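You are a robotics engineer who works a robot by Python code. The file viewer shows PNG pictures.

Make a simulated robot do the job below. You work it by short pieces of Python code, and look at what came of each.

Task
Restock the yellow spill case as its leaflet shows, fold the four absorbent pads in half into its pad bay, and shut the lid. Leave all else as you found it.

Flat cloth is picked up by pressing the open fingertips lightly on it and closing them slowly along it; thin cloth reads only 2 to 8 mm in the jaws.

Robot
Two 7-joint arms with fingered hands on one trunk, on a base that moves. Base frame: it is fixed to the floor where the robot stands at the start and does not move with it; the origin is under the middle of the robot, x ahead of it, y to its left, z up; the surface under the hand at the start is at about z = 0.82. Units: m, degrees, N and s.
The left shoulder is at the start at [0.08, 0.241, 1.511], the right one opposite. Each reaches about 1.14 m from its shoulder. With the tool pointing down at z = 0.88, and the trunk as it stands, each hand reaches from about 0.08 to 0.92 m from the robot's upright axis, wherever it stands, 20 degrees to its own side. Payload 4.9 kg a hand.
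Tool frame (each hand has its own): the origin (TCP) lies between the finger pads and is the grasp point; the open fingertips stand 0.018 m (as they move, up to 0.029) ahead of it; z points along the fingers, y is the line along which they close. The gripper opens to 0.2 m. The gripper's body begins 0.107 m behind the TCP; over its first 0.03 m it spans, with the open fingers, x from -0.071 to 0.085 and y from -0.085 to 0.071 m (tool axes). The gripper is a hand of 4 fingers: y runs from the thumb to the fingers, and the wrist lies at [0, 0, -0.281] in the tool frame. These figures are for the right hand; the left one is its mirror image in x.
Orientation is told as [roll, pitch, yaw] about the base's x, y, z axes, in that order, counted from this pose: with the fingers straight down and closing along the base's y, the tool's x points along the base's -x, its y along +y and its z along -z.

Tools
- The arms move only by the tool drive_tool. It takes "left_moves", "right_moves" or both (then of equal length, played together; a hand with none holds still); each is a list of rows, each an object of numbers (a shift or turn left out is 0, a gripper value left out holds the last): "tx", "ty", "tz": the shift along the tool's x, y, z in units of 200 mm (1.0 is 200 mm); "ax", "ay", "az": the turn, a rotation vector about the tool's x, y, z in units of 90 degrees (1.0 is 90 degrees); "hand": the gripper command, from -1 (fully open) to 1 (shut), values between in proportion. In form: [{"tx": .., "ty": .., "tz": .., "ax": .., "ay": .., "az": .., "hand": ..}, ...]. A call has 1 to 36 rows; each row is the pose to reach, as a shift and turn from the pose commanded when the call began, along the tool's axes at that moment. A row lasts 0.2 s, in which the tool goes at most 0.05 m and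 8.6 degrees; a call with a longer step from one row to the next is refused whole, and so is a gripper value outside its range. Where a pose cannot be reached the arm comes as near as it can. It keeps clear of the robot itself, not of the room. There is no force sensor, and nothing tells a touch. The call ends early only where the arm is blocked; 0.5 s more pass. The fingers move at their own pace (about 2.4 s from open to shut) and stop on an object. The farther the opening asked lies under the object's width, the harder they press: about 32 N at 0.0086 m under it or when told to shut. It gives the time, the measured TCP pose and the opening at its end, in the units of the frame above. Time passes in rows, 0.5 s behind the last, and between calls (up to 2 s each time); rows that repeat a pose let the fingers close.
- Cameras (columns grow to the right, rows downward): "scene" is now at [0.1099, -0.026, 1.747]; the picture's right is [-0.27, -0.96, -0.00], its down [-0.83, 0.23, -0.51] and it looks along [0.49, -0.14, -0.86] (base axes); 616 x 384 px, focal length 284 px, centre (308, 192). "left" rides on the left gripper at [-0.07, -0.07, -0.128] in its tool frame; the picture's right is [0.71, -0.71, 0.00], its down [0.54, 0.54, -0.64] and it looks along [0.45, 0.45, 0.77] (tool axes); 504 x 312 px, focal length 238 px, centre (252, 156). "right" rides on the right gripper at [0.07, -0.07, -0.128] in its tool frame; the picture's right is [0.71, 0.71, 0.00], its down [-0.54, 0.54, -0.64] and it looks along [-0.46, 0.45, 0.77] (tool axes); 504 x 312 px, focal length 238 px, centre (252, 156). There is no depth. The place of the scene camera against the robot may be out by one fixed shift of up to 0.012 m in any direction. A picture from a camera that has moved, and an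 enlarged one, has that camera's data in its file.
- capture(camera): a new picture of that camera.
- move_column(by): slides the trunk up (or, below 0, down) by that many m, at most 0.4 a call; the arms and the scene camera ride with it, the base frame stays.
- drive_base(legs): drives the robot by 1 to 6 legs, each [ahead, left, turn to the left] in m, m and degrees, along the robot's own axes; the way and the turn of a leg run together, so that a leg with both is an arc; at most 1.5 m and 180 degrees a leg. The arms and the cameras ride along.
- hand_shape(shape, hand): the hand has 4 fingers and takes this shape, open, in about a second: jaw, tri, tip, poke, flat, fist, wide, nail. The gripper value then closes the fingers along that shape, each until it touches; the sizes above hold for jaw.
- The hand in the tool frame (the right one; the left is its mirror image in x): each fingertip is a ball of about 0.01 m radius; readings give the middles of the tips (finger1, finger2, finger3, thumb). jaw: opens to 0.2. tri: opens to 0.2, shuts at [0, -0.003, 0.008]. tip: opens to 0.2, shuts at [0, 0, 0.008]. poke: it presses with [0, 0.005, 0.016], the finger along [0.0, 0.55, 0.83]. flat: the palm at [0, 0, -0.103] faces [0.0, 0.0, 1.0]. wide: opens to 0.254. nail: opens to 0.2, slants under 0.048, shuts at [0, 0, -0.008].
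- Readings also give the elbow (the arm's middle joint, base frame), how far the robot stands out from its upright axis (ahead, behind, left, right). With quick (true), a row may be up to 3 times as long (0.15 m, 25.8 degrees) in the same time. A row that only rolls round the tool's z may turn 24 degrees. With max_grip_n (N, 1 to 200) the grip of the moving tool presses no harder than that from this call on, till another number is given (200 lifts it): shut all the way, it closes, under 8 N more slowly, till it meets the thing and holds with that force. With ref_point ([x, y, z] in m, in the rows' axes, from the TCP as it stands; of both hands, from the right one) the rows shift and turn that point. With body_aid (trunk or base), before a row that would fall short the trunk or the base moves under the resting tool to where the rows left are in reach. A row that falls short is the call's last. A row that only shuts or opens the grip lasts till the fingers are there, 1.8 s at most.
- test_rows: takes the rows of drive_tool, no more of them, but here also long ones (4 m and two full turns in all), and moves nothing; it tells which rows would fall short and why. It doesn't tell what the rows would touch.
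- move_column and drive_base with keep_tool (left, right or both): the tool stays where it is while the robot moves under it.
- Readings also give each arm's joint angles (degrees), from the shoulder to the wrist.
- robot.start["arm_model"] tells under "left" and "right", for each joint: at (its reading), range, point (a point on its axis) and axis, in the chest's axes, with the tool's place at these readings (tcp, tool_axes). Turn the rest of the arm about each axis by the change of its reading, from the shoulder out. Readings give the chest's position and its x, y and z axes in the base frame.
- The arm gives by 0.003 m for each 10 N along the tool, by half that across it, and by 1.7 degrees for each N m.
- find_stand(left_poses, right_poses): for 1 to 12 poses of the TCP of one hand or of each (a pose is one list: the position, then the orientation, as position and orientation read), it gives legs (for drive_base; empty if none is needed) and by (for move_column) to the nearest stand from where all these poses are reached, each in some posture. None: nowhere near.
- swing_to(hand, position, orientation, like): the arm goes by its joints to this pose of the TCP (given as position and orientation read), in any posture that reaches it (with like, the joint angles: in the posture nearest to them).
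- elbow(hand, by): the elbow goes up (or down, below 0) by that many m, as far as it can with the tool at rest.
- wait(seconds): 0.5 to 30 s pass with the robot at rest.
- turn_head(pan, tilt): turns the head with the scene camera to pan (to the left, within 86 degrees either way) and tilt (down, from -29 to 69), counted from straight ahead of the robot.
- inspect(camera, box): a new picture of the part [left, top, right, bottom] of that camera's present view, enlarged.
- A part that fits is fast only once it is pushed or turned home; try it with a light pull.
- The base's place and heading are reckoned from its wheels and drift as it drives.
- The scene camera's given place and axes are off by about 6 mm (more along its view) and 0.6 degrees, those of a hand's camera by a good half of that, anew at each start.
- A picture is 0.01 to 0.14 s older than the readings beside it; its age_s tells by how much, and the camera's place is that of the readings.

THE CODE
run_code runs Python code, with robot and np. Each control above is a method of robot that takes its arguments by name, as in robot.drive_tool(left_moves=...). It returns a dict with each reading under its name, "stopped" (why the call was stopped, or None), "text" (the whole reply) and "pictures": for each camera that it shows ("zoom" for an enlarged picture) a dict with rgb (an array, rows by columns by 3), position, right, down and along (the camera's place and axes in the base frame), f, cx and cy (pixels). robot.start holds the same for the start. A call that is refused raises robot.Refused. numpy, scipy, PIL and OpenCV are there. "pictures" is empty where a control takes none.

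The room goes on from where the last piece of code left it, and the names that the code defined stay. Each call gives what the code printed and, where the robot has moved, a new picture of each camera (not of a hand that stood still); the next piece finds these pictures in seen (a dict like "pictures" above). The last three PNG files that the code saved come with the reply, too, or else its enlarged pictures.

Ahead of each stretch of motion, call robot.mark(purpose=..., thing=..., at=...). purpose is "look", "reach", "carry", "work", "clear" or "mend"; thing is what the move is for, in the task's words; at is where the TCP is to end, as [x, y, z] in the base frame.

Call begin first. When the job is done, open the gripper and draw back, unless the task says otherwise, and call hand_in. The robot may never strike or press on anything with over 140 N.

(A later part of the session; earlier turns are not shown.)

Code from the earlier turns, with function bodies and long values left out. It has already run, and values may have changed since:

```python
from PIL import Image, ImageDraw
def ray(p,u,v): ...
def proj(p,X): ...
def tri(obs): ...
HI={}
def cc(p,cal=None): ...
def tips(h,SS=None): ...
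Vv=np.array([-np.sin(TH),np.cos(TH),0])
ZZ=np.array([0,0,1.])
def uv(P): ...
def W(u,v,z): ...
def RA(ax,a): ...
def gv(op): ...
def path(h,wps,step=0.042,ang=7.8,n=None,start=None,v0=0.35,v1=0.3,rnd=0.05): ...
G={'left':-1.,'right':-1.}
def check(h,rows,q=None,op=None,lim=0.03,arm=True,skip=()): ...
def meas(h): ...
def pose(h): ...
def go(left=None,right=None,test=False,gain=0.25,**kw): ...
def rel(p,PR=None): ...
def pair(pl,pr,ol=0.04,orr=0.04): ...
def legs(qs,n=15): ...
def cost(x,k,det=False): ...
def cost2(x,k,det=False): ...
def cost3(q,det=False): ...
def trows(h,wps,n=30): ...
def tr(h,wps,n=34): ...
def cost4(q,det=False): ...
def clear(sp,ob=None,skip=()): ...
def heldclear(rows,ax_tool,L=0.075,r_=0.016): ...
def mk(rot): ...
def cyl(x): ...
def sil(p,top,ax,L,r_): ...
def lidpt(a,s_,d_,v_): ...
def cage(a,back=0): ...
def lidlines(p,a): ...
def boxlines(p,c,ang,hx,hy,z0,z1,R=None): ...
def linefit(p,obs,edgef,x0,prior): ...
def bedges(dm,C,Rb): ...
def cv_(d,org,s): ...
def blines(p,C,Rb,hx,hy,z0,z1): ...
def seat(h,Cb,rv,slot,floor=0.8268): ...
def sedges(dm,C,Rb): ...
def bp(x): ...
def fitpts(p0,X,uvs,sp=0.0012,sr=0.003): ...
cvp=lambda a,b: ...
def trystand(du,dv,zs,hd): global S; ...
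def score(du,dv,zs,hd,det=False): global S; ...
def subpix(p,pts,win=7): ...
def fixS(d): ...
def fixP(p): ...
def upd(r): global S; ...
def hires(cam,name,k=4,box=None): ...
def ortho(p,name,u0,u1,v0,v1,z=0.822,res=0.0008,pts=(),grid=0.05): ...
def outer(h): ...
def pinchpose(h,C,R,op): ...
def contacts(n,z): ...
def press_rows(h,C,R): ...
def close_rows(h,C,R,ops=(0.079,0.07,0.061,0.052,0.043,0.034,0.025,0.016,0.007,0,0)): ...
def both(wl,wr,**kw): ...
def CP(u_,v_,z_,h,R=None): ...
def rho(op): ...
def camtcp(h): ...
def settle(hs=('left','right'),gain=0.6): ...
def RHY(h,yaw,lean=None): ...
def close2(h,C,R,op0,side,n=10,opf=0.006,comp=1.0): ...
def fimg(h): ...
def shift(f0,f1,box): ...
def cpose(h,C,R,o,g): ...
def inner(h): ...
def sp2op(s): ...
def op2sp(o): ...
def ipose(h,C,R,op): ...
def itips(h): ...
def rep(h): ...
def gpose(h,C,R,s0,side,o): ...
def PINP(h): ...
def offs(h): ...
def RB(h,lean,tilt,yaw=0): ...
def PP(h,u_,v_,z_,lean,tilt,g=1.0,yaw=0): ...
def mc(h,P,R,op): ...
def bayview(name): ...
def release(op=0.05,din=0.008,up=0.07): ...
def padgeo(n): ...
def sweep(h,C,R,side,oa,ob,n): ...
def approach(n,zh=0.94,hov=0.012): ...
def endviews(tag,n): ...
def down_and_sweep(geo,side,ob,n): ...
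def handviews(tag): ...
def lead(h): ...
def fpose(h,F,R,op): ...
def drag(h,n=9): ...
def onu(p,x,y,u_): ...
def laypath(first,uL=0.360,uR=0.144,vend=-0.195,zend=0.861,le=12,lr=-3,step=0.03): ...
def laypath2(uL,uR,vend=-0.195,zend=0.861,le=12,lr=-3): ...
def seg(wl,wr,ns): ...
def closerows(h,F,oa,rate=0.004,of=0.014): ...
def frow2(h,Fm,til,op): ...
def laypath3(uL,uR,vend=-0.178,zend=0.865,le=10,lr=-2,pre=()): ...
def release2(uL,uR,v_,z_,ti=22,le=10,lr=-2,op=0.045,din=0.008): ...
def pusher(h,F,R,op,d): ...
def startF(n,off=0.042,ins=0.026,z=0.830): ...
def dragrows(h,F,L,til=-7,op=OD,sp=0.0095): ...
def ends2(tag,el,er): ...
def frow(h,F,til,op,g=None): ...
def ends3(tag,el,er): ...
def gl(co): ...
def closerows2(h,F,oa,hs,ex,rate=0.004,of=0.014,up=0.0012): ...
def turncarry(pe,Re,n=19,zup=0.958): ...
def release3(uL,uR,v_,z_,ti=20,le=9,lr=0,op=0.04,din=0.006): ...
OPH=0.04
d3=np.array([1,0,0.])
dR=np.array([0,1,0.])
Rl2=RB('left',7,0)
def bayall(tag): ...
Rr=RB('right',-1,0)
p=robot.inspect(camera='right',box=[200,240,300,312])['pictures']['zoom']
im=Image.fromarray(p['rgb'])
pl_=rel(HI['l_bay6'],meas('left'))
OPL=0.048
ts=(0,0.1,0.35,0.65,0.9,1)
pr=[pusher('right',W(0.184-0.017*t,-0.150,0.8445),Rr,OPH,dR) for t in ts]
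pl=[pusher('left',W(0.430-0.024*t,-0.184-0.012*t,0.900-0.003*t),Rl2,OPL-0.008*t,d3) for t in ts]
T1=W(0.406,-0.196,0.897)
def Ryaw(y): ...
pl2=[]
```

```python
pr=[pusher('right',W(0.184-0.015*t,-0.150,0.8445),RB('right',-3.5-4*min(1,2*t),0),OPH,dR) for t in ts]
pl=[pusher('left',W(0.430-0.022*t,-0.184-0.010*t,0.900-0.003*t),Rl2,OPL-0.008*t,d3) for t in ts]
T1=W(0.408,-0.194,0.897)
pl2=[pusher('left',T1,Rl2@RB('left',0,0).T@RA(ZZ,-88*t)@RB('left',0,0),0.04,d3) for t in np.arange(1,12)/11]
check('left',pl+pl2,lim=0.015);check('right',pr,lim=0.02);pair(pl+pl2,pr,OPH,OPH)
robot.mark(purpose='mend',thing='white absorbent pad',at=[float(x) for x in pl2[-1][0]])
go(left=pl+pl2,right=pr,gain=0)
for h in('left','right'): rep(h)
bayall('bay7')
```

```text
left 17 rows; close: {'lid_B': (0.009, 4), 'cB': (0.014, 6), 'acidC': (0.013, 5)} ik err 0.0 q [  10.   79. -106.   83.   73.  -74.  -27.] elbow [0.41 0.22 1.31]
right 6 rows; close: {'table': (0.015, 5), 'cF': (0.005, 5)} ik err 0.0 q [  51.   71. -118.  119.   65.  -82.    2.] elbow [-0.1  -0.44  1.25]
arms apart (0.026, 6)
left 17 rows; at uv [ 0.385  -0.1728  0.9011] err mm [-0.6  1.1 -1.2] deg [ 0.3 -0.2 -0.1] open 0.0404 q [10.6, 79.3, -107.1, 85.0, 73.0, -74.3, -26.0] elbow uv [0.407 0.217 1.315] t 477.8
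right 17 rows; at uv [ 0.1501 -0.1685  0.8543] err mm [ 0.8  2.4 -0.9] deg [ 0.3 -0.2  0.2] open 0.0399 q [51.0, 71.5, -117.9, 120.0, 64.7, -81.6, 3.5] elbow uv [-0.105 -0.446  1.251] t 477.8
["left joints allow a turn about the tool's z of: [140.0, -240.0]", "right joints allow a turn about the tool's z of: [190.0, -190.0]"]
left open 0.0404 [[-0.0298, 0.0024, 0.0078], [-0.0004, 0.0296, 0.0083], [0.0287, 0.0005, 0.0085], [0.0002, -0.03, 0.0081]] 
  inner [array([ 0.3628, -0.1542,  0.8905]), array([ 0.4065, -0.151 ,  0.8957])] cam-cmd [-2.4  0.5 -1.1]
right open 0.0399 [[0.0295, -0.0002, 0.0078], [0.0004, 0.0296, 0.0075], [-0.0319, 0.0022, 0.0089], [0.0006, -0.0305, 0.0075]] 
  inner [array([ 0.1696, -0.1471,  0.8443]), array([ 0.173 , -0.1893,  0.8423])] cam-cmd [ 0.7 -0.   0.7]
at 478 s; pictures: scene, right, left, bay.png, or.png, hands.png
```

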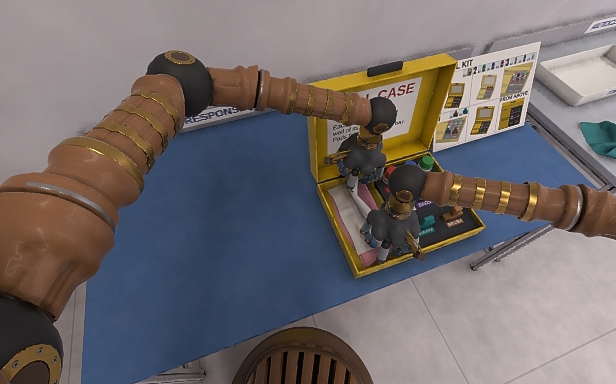

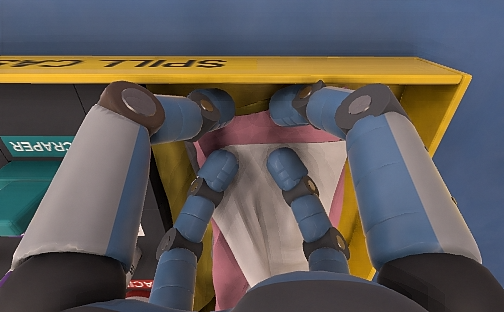

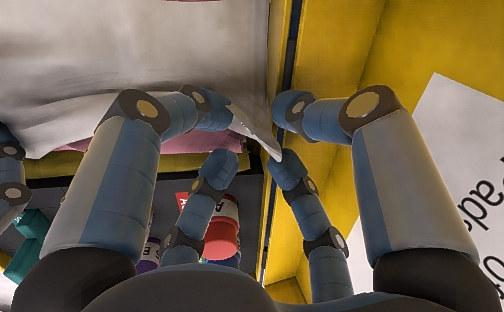

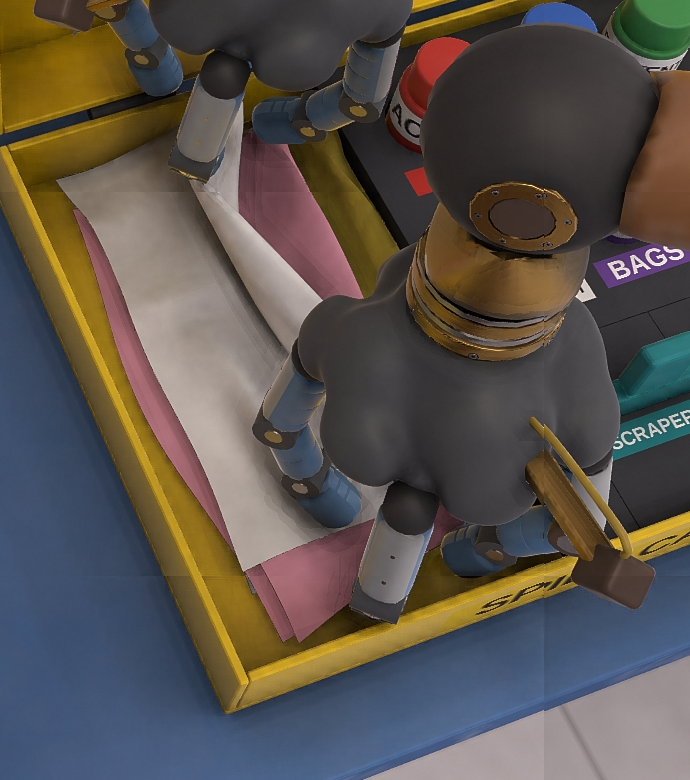

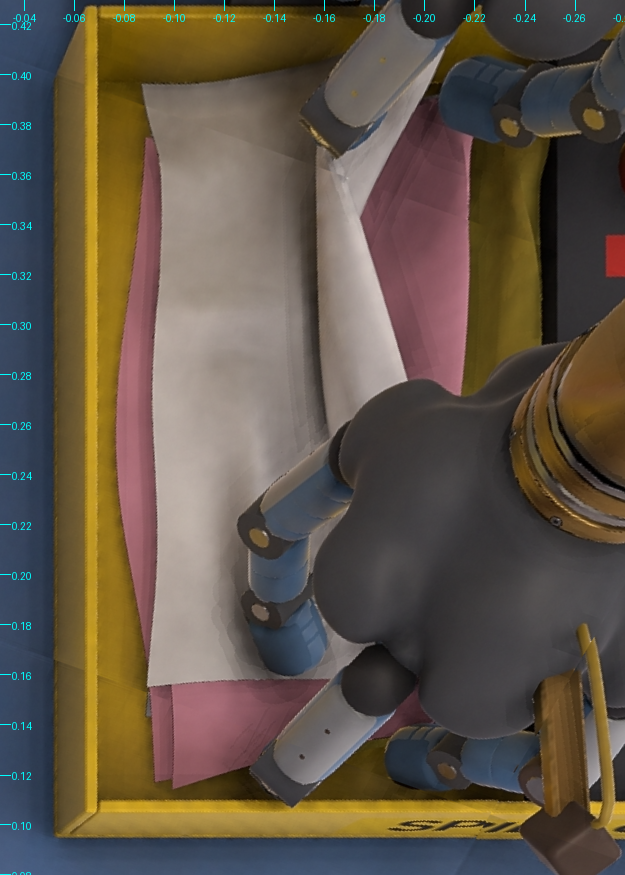

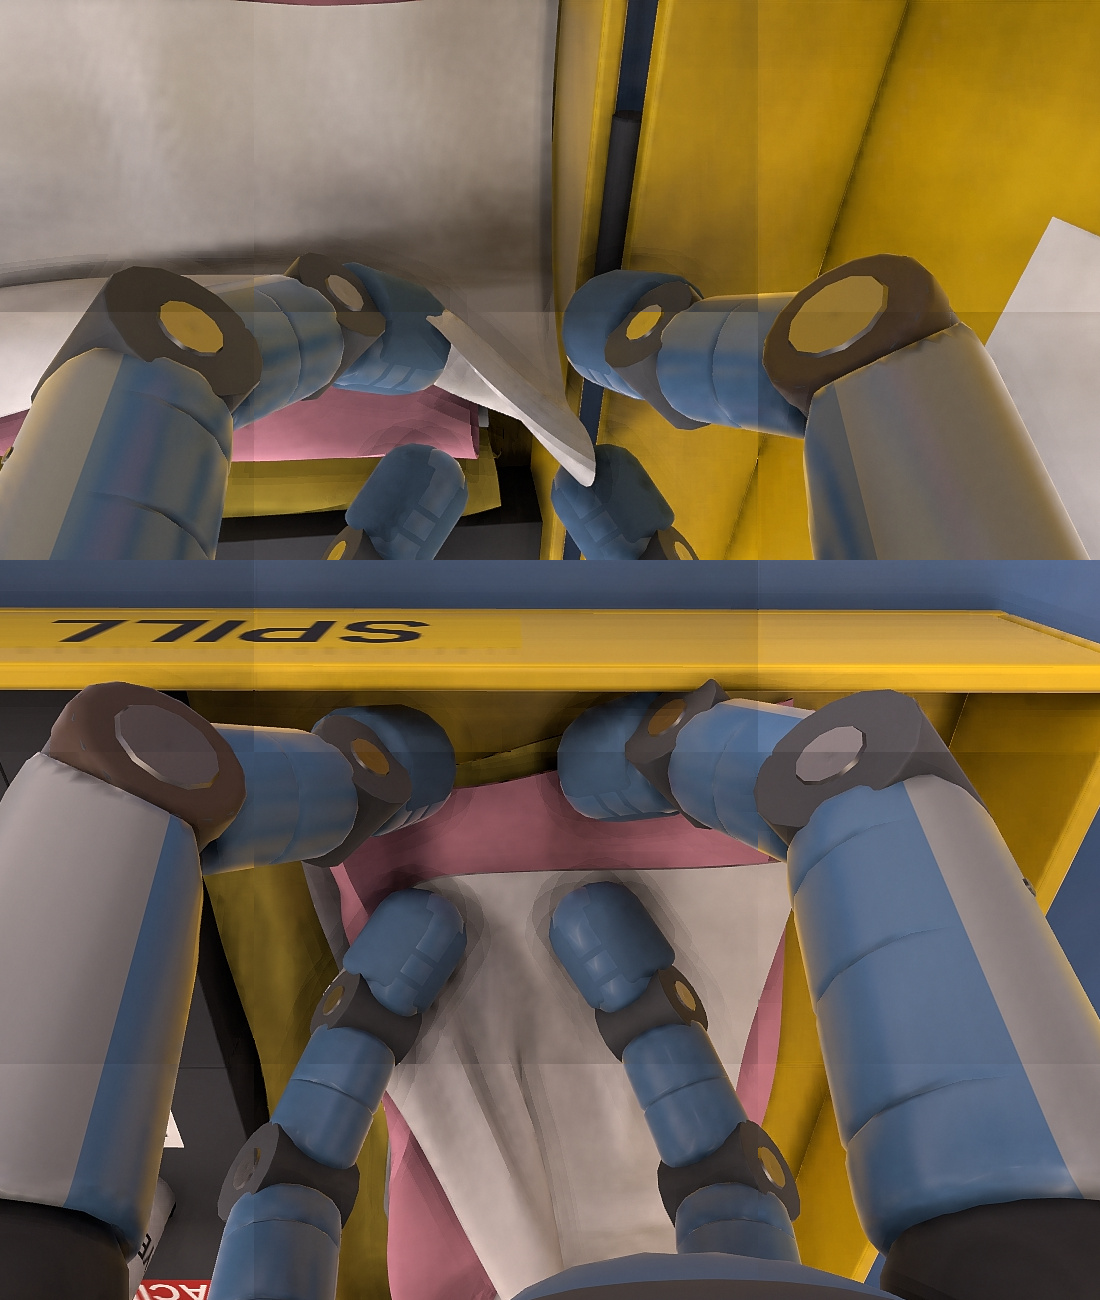

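```python
settle(gain=0.4)
T2=W(0.408,-0.198,0.896)
pl=[pusher('left',T1+(T2-T1)*t,Rl2@RB('left',0,0).T@RA(ZZ,-88*(1-t))@RB('left',0,0),0.04,d3) for t in np.arange(1,12)/11]
Rr=RB('right',-5,0);cur=pose('right')+(G['right'],)
pr=[cur]*7+[pusher('right',W(u_,v_,z_),Rr,OPH,dR) for u_,v_,z_ in((0.170,-0.150,0.853),(0.173,-0.152,0.866),(0.184,-0.156,0.871),(0.193,-0.158,0.864),(0.195,-0.158,0.852),(0.195,-0.158,0.843),(0.195,-0.158,0.838))]
check('left',pl,lim=0.015);check('right',pr,lim=0.012);pair(pl,pr,OPH,OPH)
robot.mark(purpose='mend',thing='white absorbent pad',at=[float(x) for x in pr[-1][0]])
go(left=pl,right=pr,gain=0)
for h in('left','right'): rep(h)
bayall('bay8')
```

```text
left cam-cmd [-2.4  0.5 -1.1] read-cmd [-0.6  1.1 -1.2]
right cam-cmd [ 0.7 -0.   0.7] read-cmd [ 0.8  2.4 -0.9]
left 11 rows; close: {'lid_B': (0.008, 7), 'cB': (0.013, 9), 'acidC': (0.009, 10)} ik err 0.0 q [  5.  72. -97.  75.  67. -80.  56.] elbow [0.38 0.19 1.27]
right 14 rows; close: {'table': (0.008, 13), 'cF': (0.006, 6)} ik err 0.0 q [  51.   71. -117.  117.   64.  -79.    1.] elbow [-0.1  -0.44  1.25]
arms apart (0.006, 10)
left 14 rows; at uv [ 0.3883 -0.219   0.9019] err mm [ 2.  -0.2  0.5] deg [ 0.4 -0.3 -0. ] open 0.0398 q [5.6, 72.6, -97.3, 75.6, 67.2, -80.5, 56.4] elbow uv [0.379 0.189 1.274] t 481.1
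right 14 rows; at uv [ 0.1764 -0.1776  0.8501] err mm [1.4 1.2 2.3] deg [-0.2 -0.2 -0.1] open 0.0405 q [50.4, 70.8, -116.8, 117.5, 63.1, -80.3, 2.2] elbow uv [-0.099 -0.442  1.247] t 481.1
["left joints allow a turn about the tool's z of: [230.0, -150.0]", "right joints allow a turn about the tool's z of: [200.0, -190.0]"]
left open 0.0398 [[-0.0313, -0.0003, 0.0091], [-0.0004, 0.0296, 0.0083], [0.0316, 0.0005, 0.0085], [0.0002, -0.03, 0.0081]] 
  inner [array([ 0.3673, -0.2409,  0.8899]), array([ 0.3685, -0.1976,  0.8913])] cam-cmd [ 0.9 -0.5 -1.4]
right open 0.0405 [[0.0295, -0.0002, 0.0078], [-0.0004, 0.0277, 0.0072], [-0.028, -0.0019, 0.0075], [0.0006, -0.0305, 0.0075]] 
  inner [array([ 0.1956, -0.1584,  0.8412]), array([ 0.1941, -0.1988,  0.8411])] cam-cmd [-0.2  0.2  2.4]
at 481 s; pictures: scene, right, left, bay.png, or.png, hands.png
```

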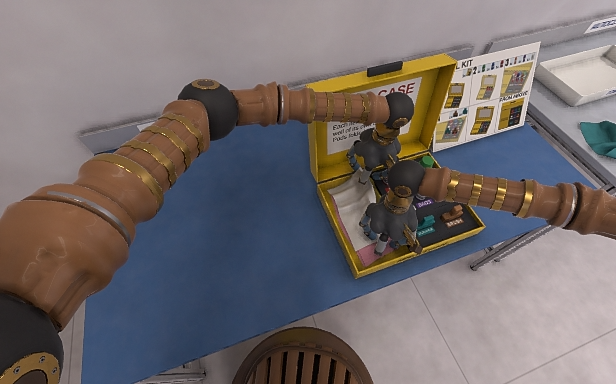

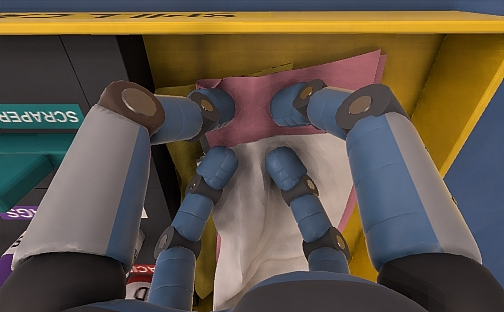

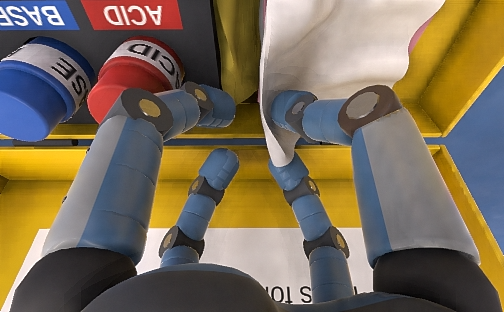

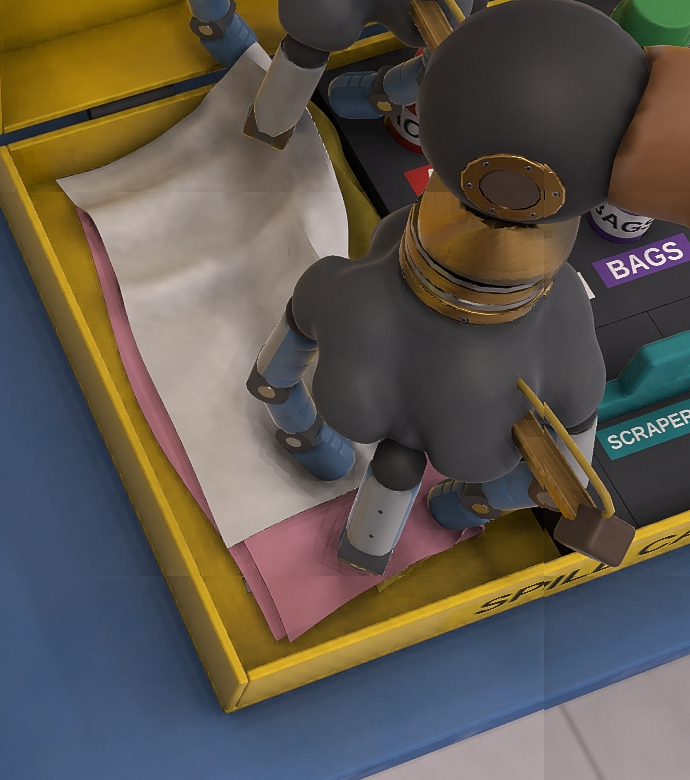

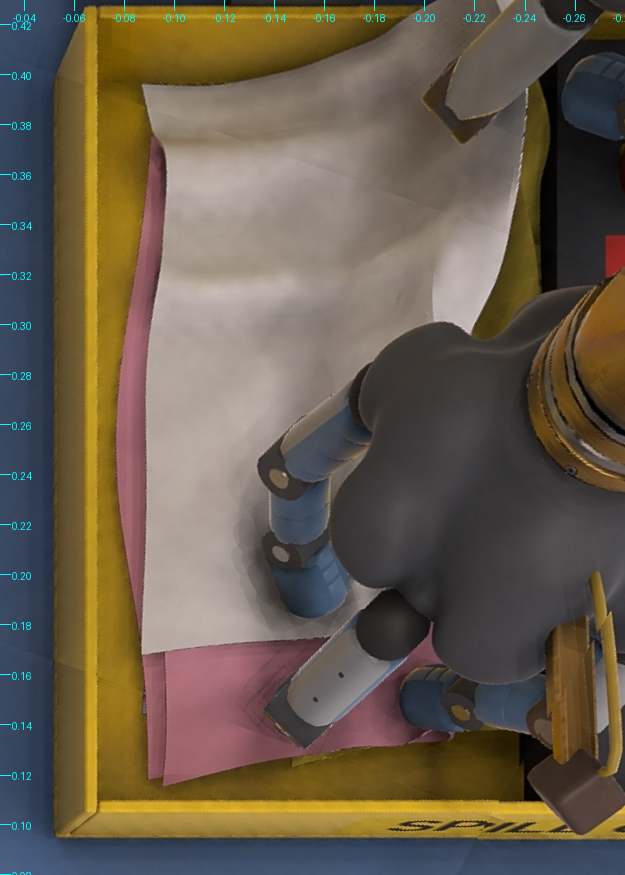

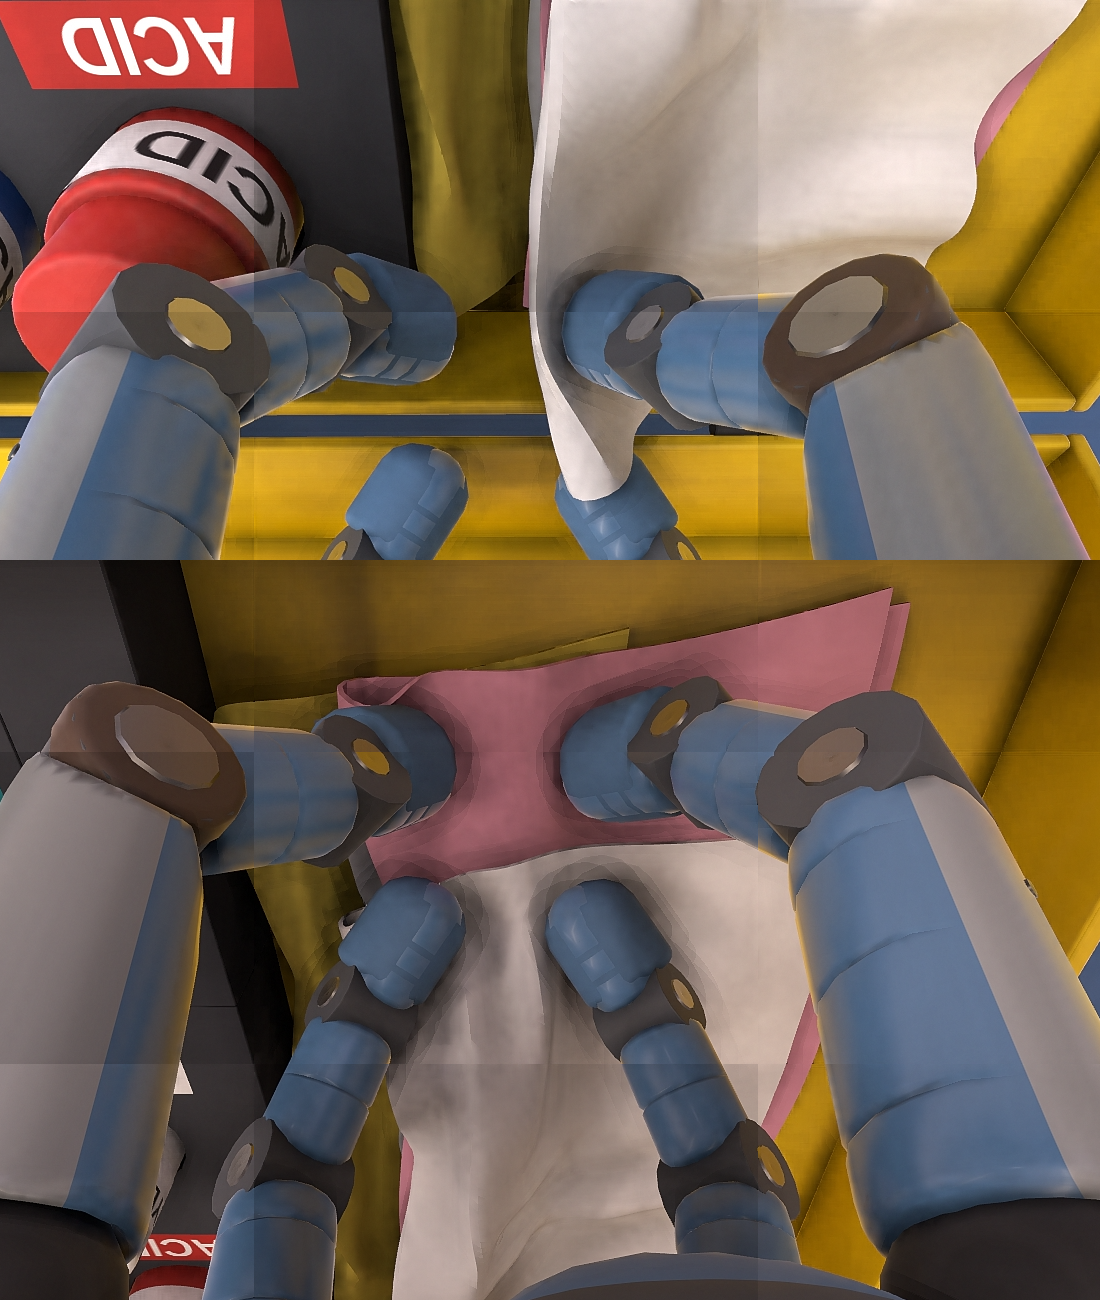

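```python
settle(gain=0.0)
RlA=RB('left',2,0)
wl=[pusher('left',W(0.402,-0.185,0.915),RlA,0.04,d3),pusher('left',W(0.392,-0.158,0.958),RlA,0.04,d3)]
RrA=RB('right',20,0)
wr=[(pose('right')[0]+ZZ*0.03,pose('right')[1],G['right']),(W(0.185,-0.185,0.925),RrA,gv(0.05))]
pl,pr=both(wl,wr,step=0.02,rnd=0.012)
pl=[pose('left')+(G['left'],)]*2+pl;pr=pr+[pr[-1]]*2
check('left',pl,lim=0.02);check('right',pr,lim=0.015);pair(pl,pr,0.04,0.05)
for u_ in(0.215,0.23,0.245):
    x=[(W(u_,-0.19,0.878),RrA,gv(0.05))];print(u_,mc('right',*x[0][:2],0.05));pair(pl[-1:],x,0.04,0.05)
r=go(left=pl,right=pr,test=True)
```

```text
left cam-cmd [ 0.9 -0.5 -1.4] read-cmd [ 2.  -0.2  0.5]
right cam-cmd [-0.2  0.2  2.4] read-cmd [1.4 1.2 2.3]
left 9 rows; close: {'lid_B': (0.008, 0), 'cB': (0.014, 1), 'acidB': (0.018, 1), 'acidC': (0.009, 1)} ik err 0.0 q [ 12.  75. -94.  85.  73. -85.  57.] elbow [0.41 0.23 1.29]
right 9 rows; close: {} ik err 0.0 q [  66.   72. -119.  135.   42.  -71.    6.] elbow [-0.21 -0.46  1.25]
arms apart (0.005, 1)
0.215 ('foam', 0.0188)
arms apart (0.054, 0)
0.23 ('foam', 0.0188)
arms apart (0.042, 0)
0.245 ('foam', 0.0188)
arms apart (0.029, 0)
9 rows: every row is in reach
left fingertips at the last pose, as now bent (base frame): [[0.376, -0.144, 0.956], [0.418, -0.136, 0.959], [0.412, -0.094, 0.958], [0.369, -0.101, 0.957]]
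right fingertips at the last pose, as now bent (base frame): [[0.188, -0.136, 0.91], [0.226, -0.131, 0.925], [0.232, -0.171, 0.924], [0.195, -0.178, 0.91]]
at 481 s; pictures: scene
```

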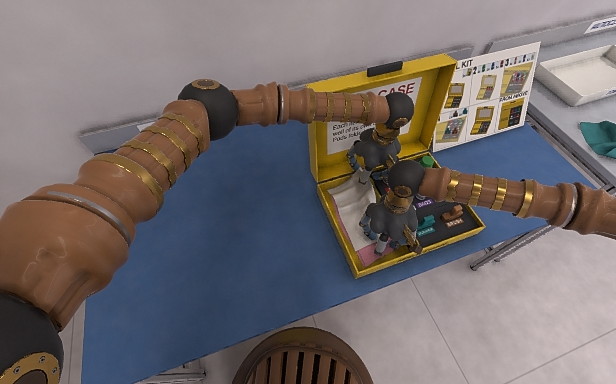

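```python
robot.mark(purpose='mend',thing='white absorbent pad',at=[float(x) for x in pr[-1][0]])
go(left=pl,right=pr)
for h in('left','right'): rep(h)
bayall('bay9')
```

```text
left 9 rows; at uv [ 0.3724 -0.1794  0.9667] err mm [ 1.5 -0.5  1.4] deg [-0.1 -0.1 -0. ] open 0.0398 q [12.9, 75.1, -94.0, 86.8, 72.9, -85.6, 57.7] elbow uv [0.407 0.235 1.294] t 483.2
right 9 rows; at uv [ 0.1858 -0.1849  0.9263] err mm [0.8 0.1 1.3] deg [-0.1 -0.1  0.1] open 0.0498 q [65.5, 72.5, -118.9, 135.8, 41.0, -71.4, 7.6] elbow uv [-0.208 -0.467  1.258] t 483.2
["left joints allow a turn about the tool's z of: [230.0, -120.0]", "right joints allow a turn about the tool's z of: [220.0, -230.0]"]
left open 0.0398 [[-0.0313, -0.0003, 0.0091], [-0.0004, 0.0296, 0.0083], [0.0316, 0.0005, 0.0085], [0.0002, -0.03, 0.0081]] 
  inner [array([ 0.3504, -0.2013,  0.9568]), array([ 0.3517, -0.158 ,  0.9578])] cam-cmd [ 1.2 -0.4 -0.3]
right open 0.0498 [[0.0353, 0.0007, 0.0074], [-0.0006, 0.0347, 0.0091], [-0.0343, -0.0002, 0.0079], [0.0002, -0.0347, 0.0076]] 
  inner [array([ 0.2123, -0.1608,  0.9263]), array([ 0.2112, -0.2093,  0.9272])] cam-cmd [0.6 0.6 1.4]
at 484 s; pictures: scene, right, left, bay.png, or.png, hands.png
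```

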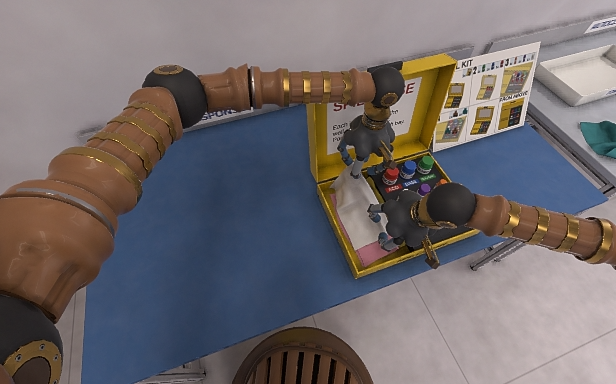

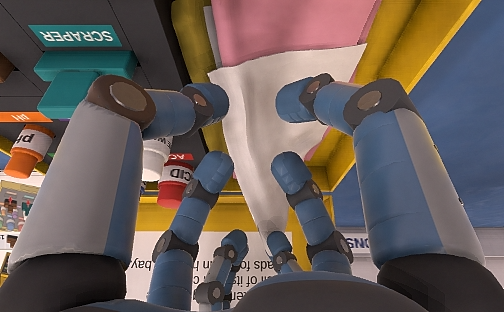

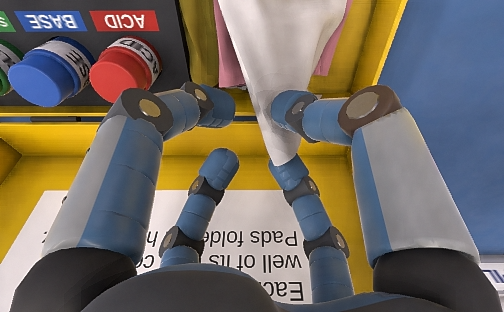

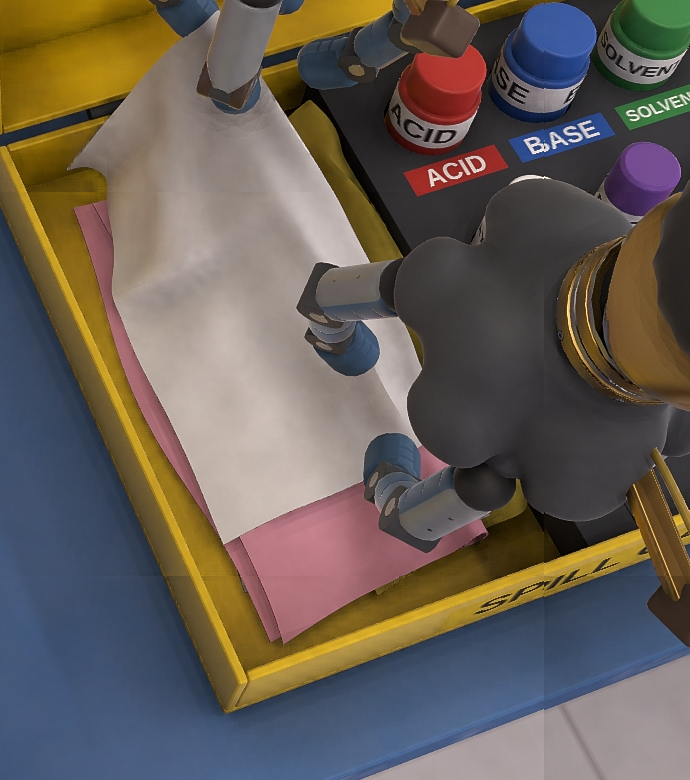

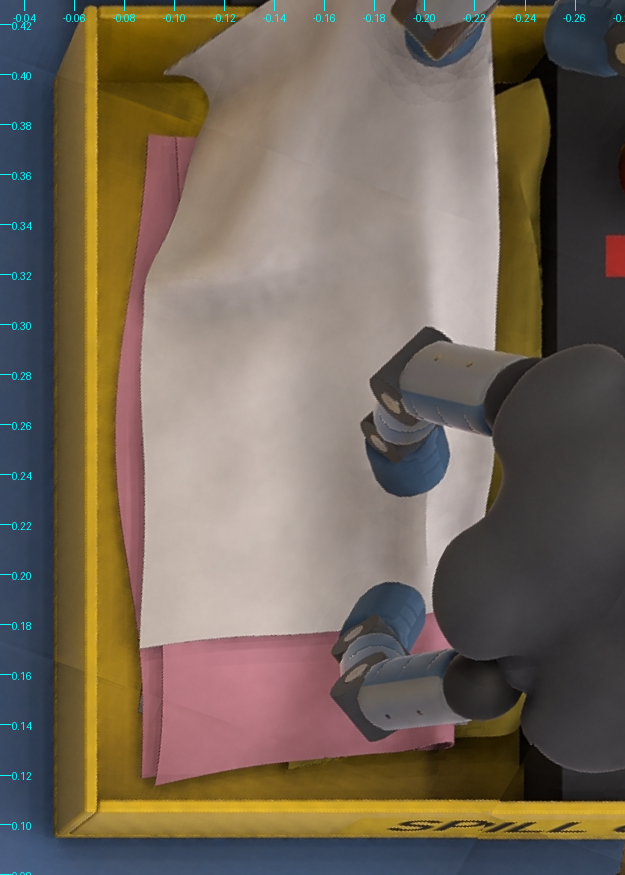

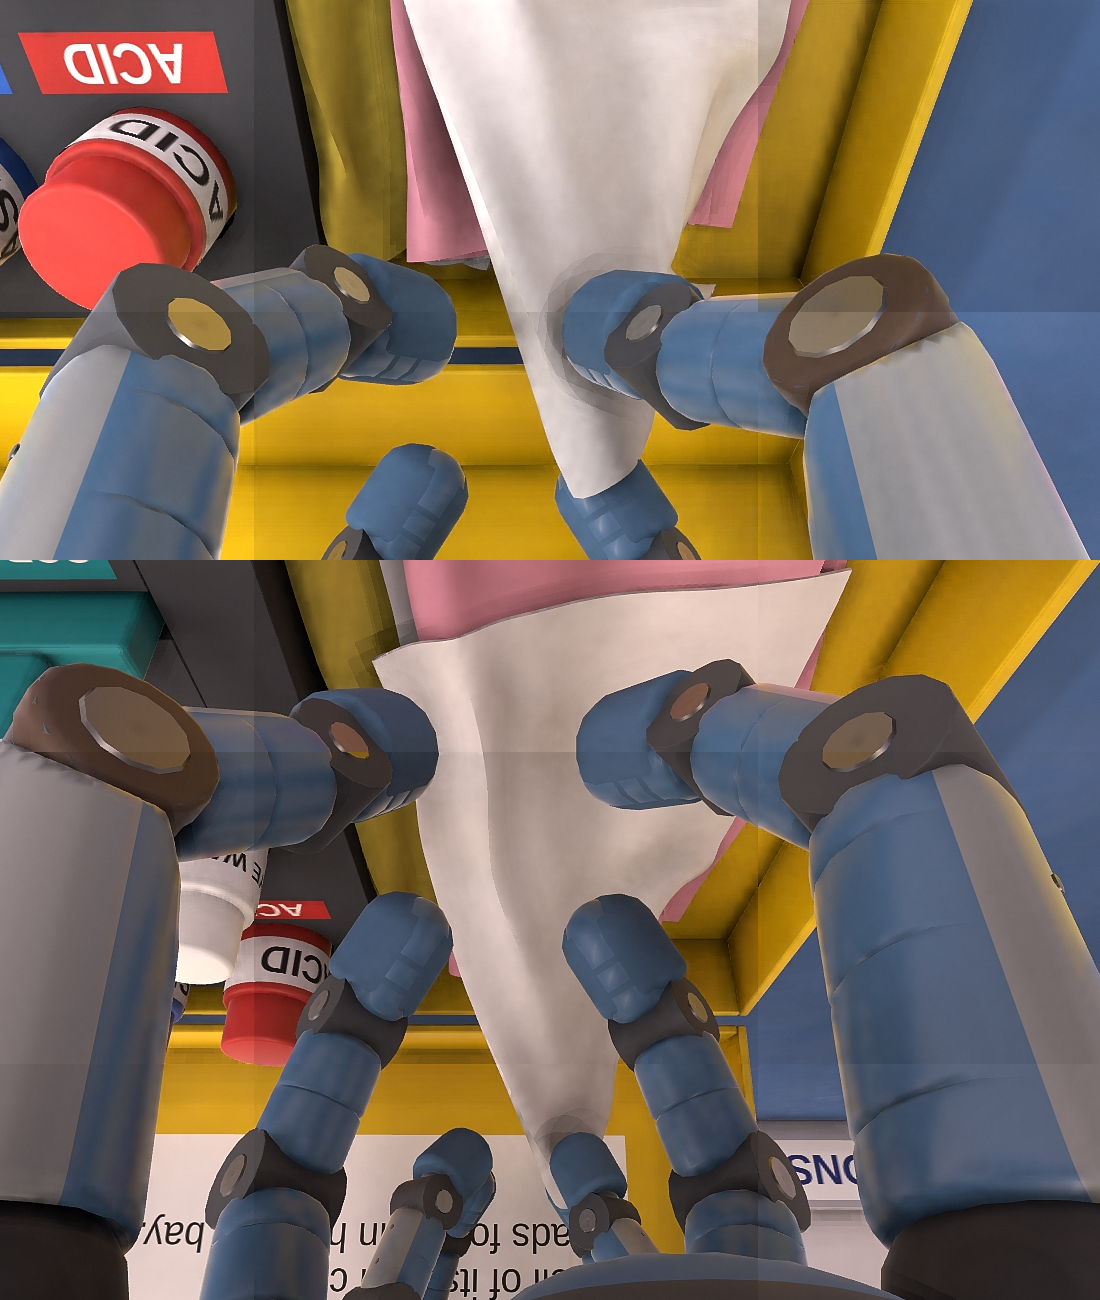

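```python
sc=cc(HI['bay9']);ra=rel(HI['r_bay9'],meas('right'));la=rel(HI['l_bay9'],meas('left'))
O=sc['position'];print('scene',uv(O),'right',uv(ra['position']),'left',uv(la['position']))
A_,B_=W(0.24,-0.2275,0.84),W(0.40,-0.228,0.84);nn=np.cross(A_-O,B_-O)
for x,y in((373,660),(400,730),(420,830),(450,950),(490,1050),(530,1140)):
    o,d=ray(ra,x+250,y-560+120);t=((O-o)@nn)/(d@nn);print('r',uv(o+d*t))
for x,y in((405,0),(440,100),(480,220),(520,350)):
    o,d=ray(la,x+250,y);t=((O-o)@nn)/(d@nn);print('l',uv(o+d*t))
X,r=tri([(ra,850+250,568-560+120),(sc,224+1920,543+960)]);print('top corner',uv(X),r)
Image.fromarray(HI['r_bay9']['rgb'][60:320,560:1180]).resize((1240,520),Image.BICUBIC).save('z1.png')
```

```text
scene [-0.0662  0.1492  1.6394] right [ 0.0494 -0.185   1.0128] left [ 0.2654 -0.1791  1.093 ]
r [ 0.1955 -0.2252  0.8446]
r [ 0.2075 -0.2176  0.8609]
r [ 0.2542 -0.2165  0.8634]
r [ 0.3209 -0.2101  0.8775]
r [ 0.3438 -0.1932  0.9136]
r [ 0.3516 -0.1765  0.9493]
l [ 0.2981 -0.2046  0.8891]
l [ 0.3154 -0.1959  0.9077]
l [ 0.336  -0.1863  0.9283]
l [ 0.3591 -0.1768  0.9487]
top corner [ 0.1751 -0.0895  0.8304] [0.0007, 0.0007]
at 484 s; pictures: z1.png
```

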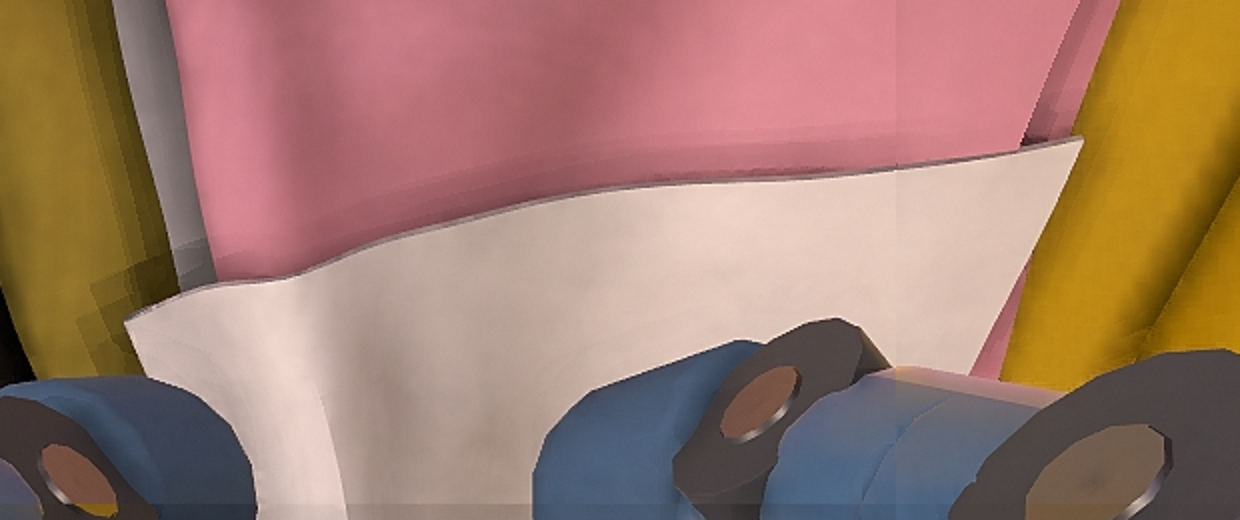

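```python
pl=path('left',[pusher('left',W(0.368,-0.135,1.005),RlA,0.04,d3)],step=0.02)
check('left',pl,lim=0.03);pair(pl,[pose('right')+(G['right'],)],0.04,0.05)
robot.mark(purpose='mend',thing='white absorbent pad',at=[float(x) for x in pl[-1][0]])
go(left=pl)
bayall('bay10')
```

```text
left 5 rows; close: {} ik err 0.0 q [ 15.  77. -92.  94.  75. -89.  62.] elbow [0.42 0.25 1.31]
arms apart (0.054, 2)
left 5 rows; at uv [ 0.3471 -0.1561  1.0134] err mm [ 0.2 -0.3  1.1] deg [ 0.  -0.3 -0.2] open 0.0398 q [15.7, 77.5, -92.2, 95.5, 75.0, -89.6, 62.7] elbow uv [0.418 0.255 1.316] t 485.2
["left joints allow a turn about the tool's z of: [230.0, -120.0]"]
at 487 s; pictures: scene, left, bay.png, or.png, hands.png
```

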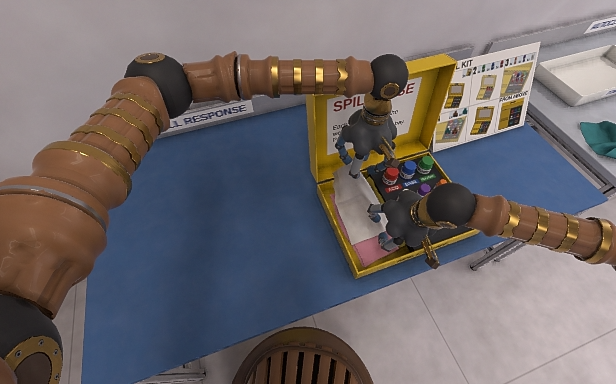

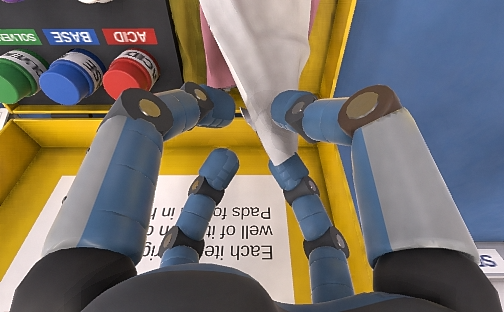

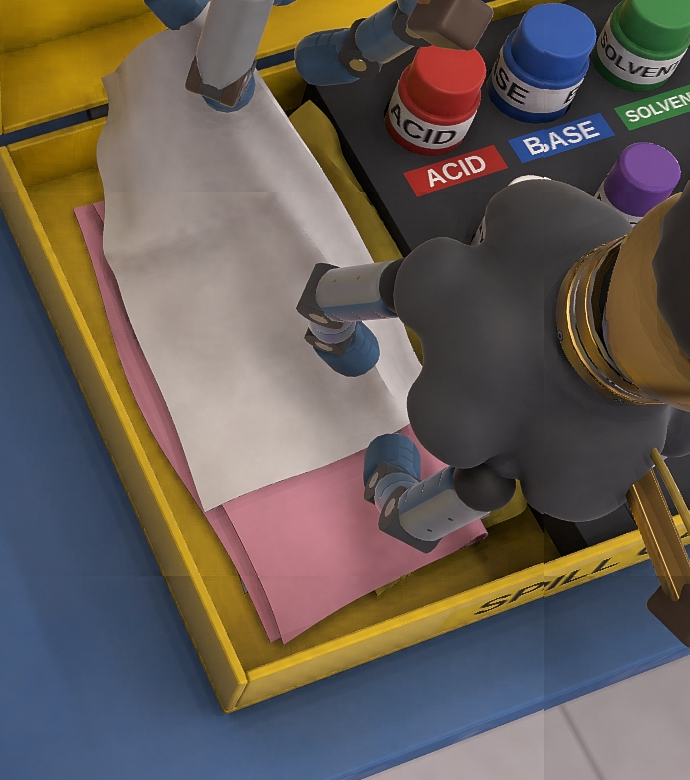

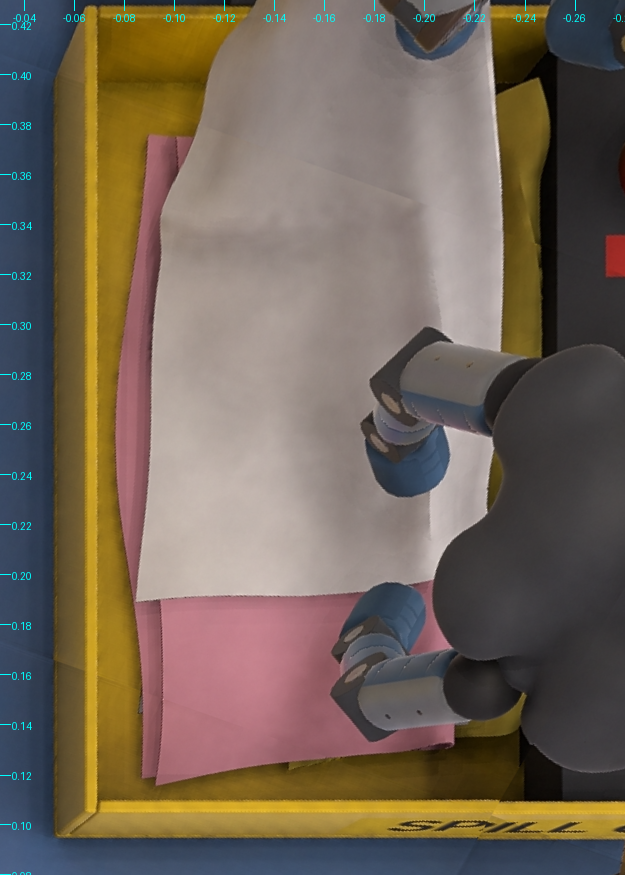

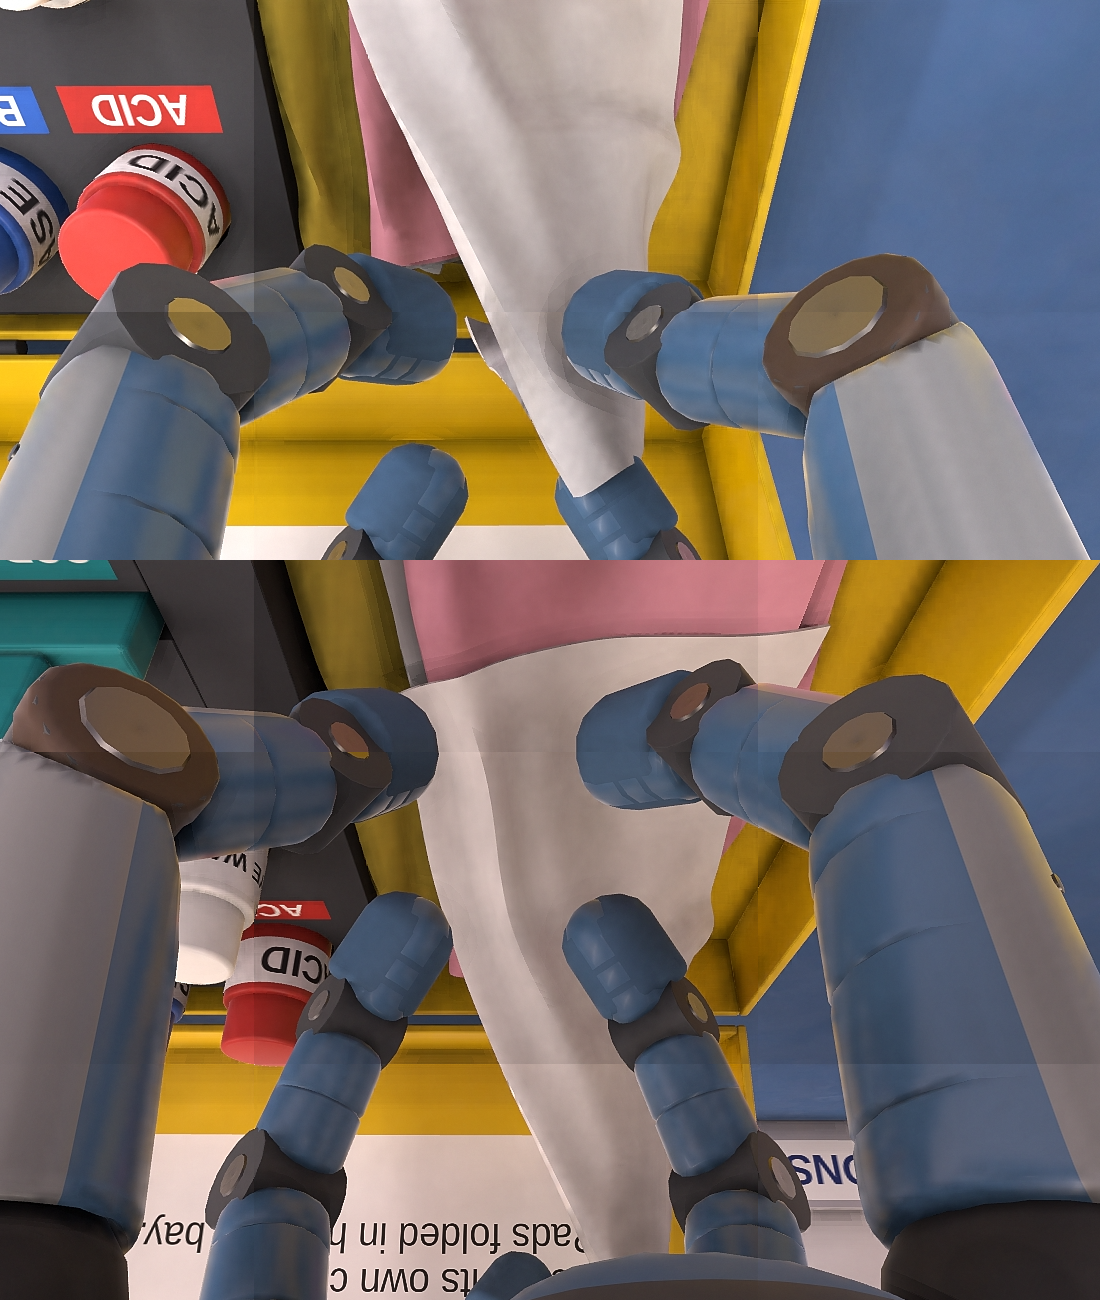

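```python
sc=cc(HI['bay10']);ra=rel(HI['r_bay10'],meas('right'));la=rel(HI['l_bay10'],meas('left'))
O=sc['position']
# silhouette of the fold in the scene picture, as a polyline on z=0.84
sil=[W(0.20,-0.224,0.84),W(0.24,-0.2265,0.84),W(0.30,-0.230,0.84),W(0.34,-0.2315,0.84),W(0.42,-0.227,0.84),W(0.5,-0.222,0.84)]
def onsil(o,d):
    best=None
    for A_,B_ in zip(sil,sil[1:]):
        nn=np.cross(A_-O,B_-O);X=o+d*((O-o)@nn)/(d@nn);Y=O+(X-O)*(0.84-O[2])/(X[2]-O[2]);t=(Y-A_)@(B_-A_)/((B_-A_)@(B_-A_))
        e=max(0,-t,t-1)
        if best is None or e<best[0]:best=(e,X)
    return uv(best[1]).round(3)
for x,y in((402,691),(420,815),(440,900),(465,975),(500,1070),(540,1160)):
    print('r',onsil(*ray(ra,x+250,y-560+120)))
for x,y in((345,0),(385,100),(425,180),(470,290),(520,390)):
    print('l',onsil(*ray(la,x+250,y)))
Image.fromarray(HI['r_bay10']['rgb'][140:620,560:1180]).resize((1240,960),Image.BICUBIC).save('z1.png')
```

```text
r [ 0.194 -0.215  0.858]
r [ 0.242 -0.215  0.866]
r [ 0.273 -0.21   0.881]
r [ 0.293 -0.202  0.902]
r [ 0.333 -0.189  0.925]
r [ 0.363 -0.172  0.955]
l [ 0.279 -0.203  0.898]
l [ 0.297 -0.19   0.927]
l [ 0.311 -0.178  0.949]
l [ 0.332 -0.166  0.97 ]
l [ 0.347 -0.153  0.994]
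at 487 s; pictures: z1.png
```

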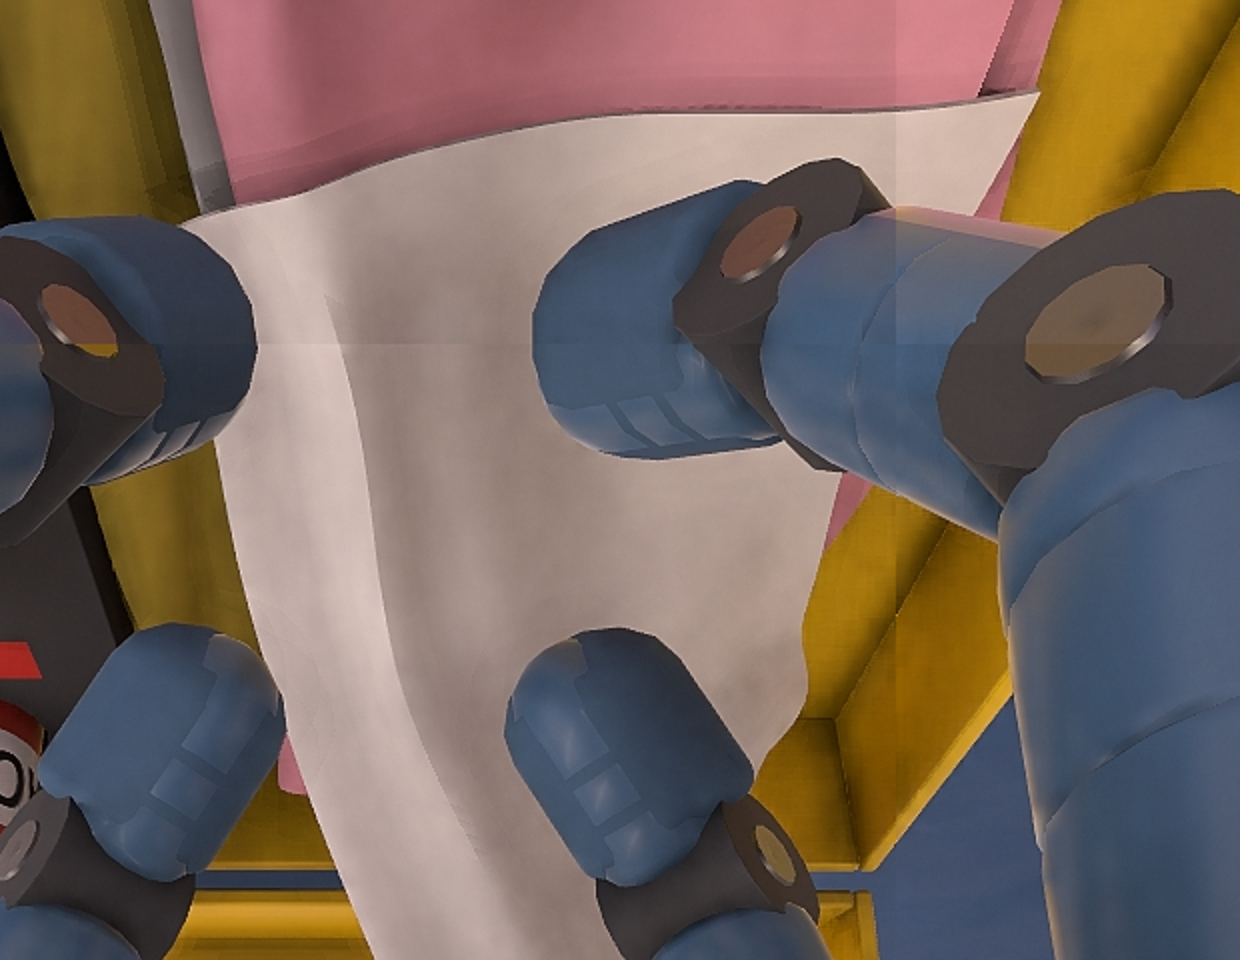

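```python
RrB=RB('right',20,4)
def cen(h,C,R,op): return (np.array(C)-R@np.array([0,0,0.008]),R,gv(op))
Cc=W(0.250,-0.203,0.8665)
pr=path('right',[cen('right',W(0.232,-0.204,0.895),RrB,0.052),cen('right',Cc,RrB,0.052)],step=0.022,rnd=0.012)
check('right',pr,lim=0.02);pair([pose('left')+(G['left'],)],pr,0.04,0.052)
print([uv(pr[-1][0]+pr[-1][1]@(np.array(d)*rho(0.052)+[0,0,0.008])).round(3) for d in([1,0,0],[0,1,0],[-1,0,0],[0,-1,0])])
r=go(right=pr,test=True)
```

```text
right 6 rows; close: {'foam': (0.004, 5), 'eyeC': (0.015, 5), 'scr': (0.019, 4)} ik err 0.0 q [  62.   69. -117.  121.   47.  -61.   -0.] elbow [-0.18 -0.45  1.24]
arms apart (0.034, 5)
[array([ 0.226, -0.177,  0.86 ]), array([ 0.274, -0.179,  0.877]), array([ 0.274, -0.229,  0.873]), array([ 0.226, -0.227,  0.856])]
6 rows: every row is in reach
right fingertips at the last pose, as now bent (base frame): [[0.248, -0.14, 0.859], [0.294, -0.134, 0.876], [0.301, -0.182, 0.872], [0.256, -0.189, 0.855]]
at 487 s; pictures: scene
```

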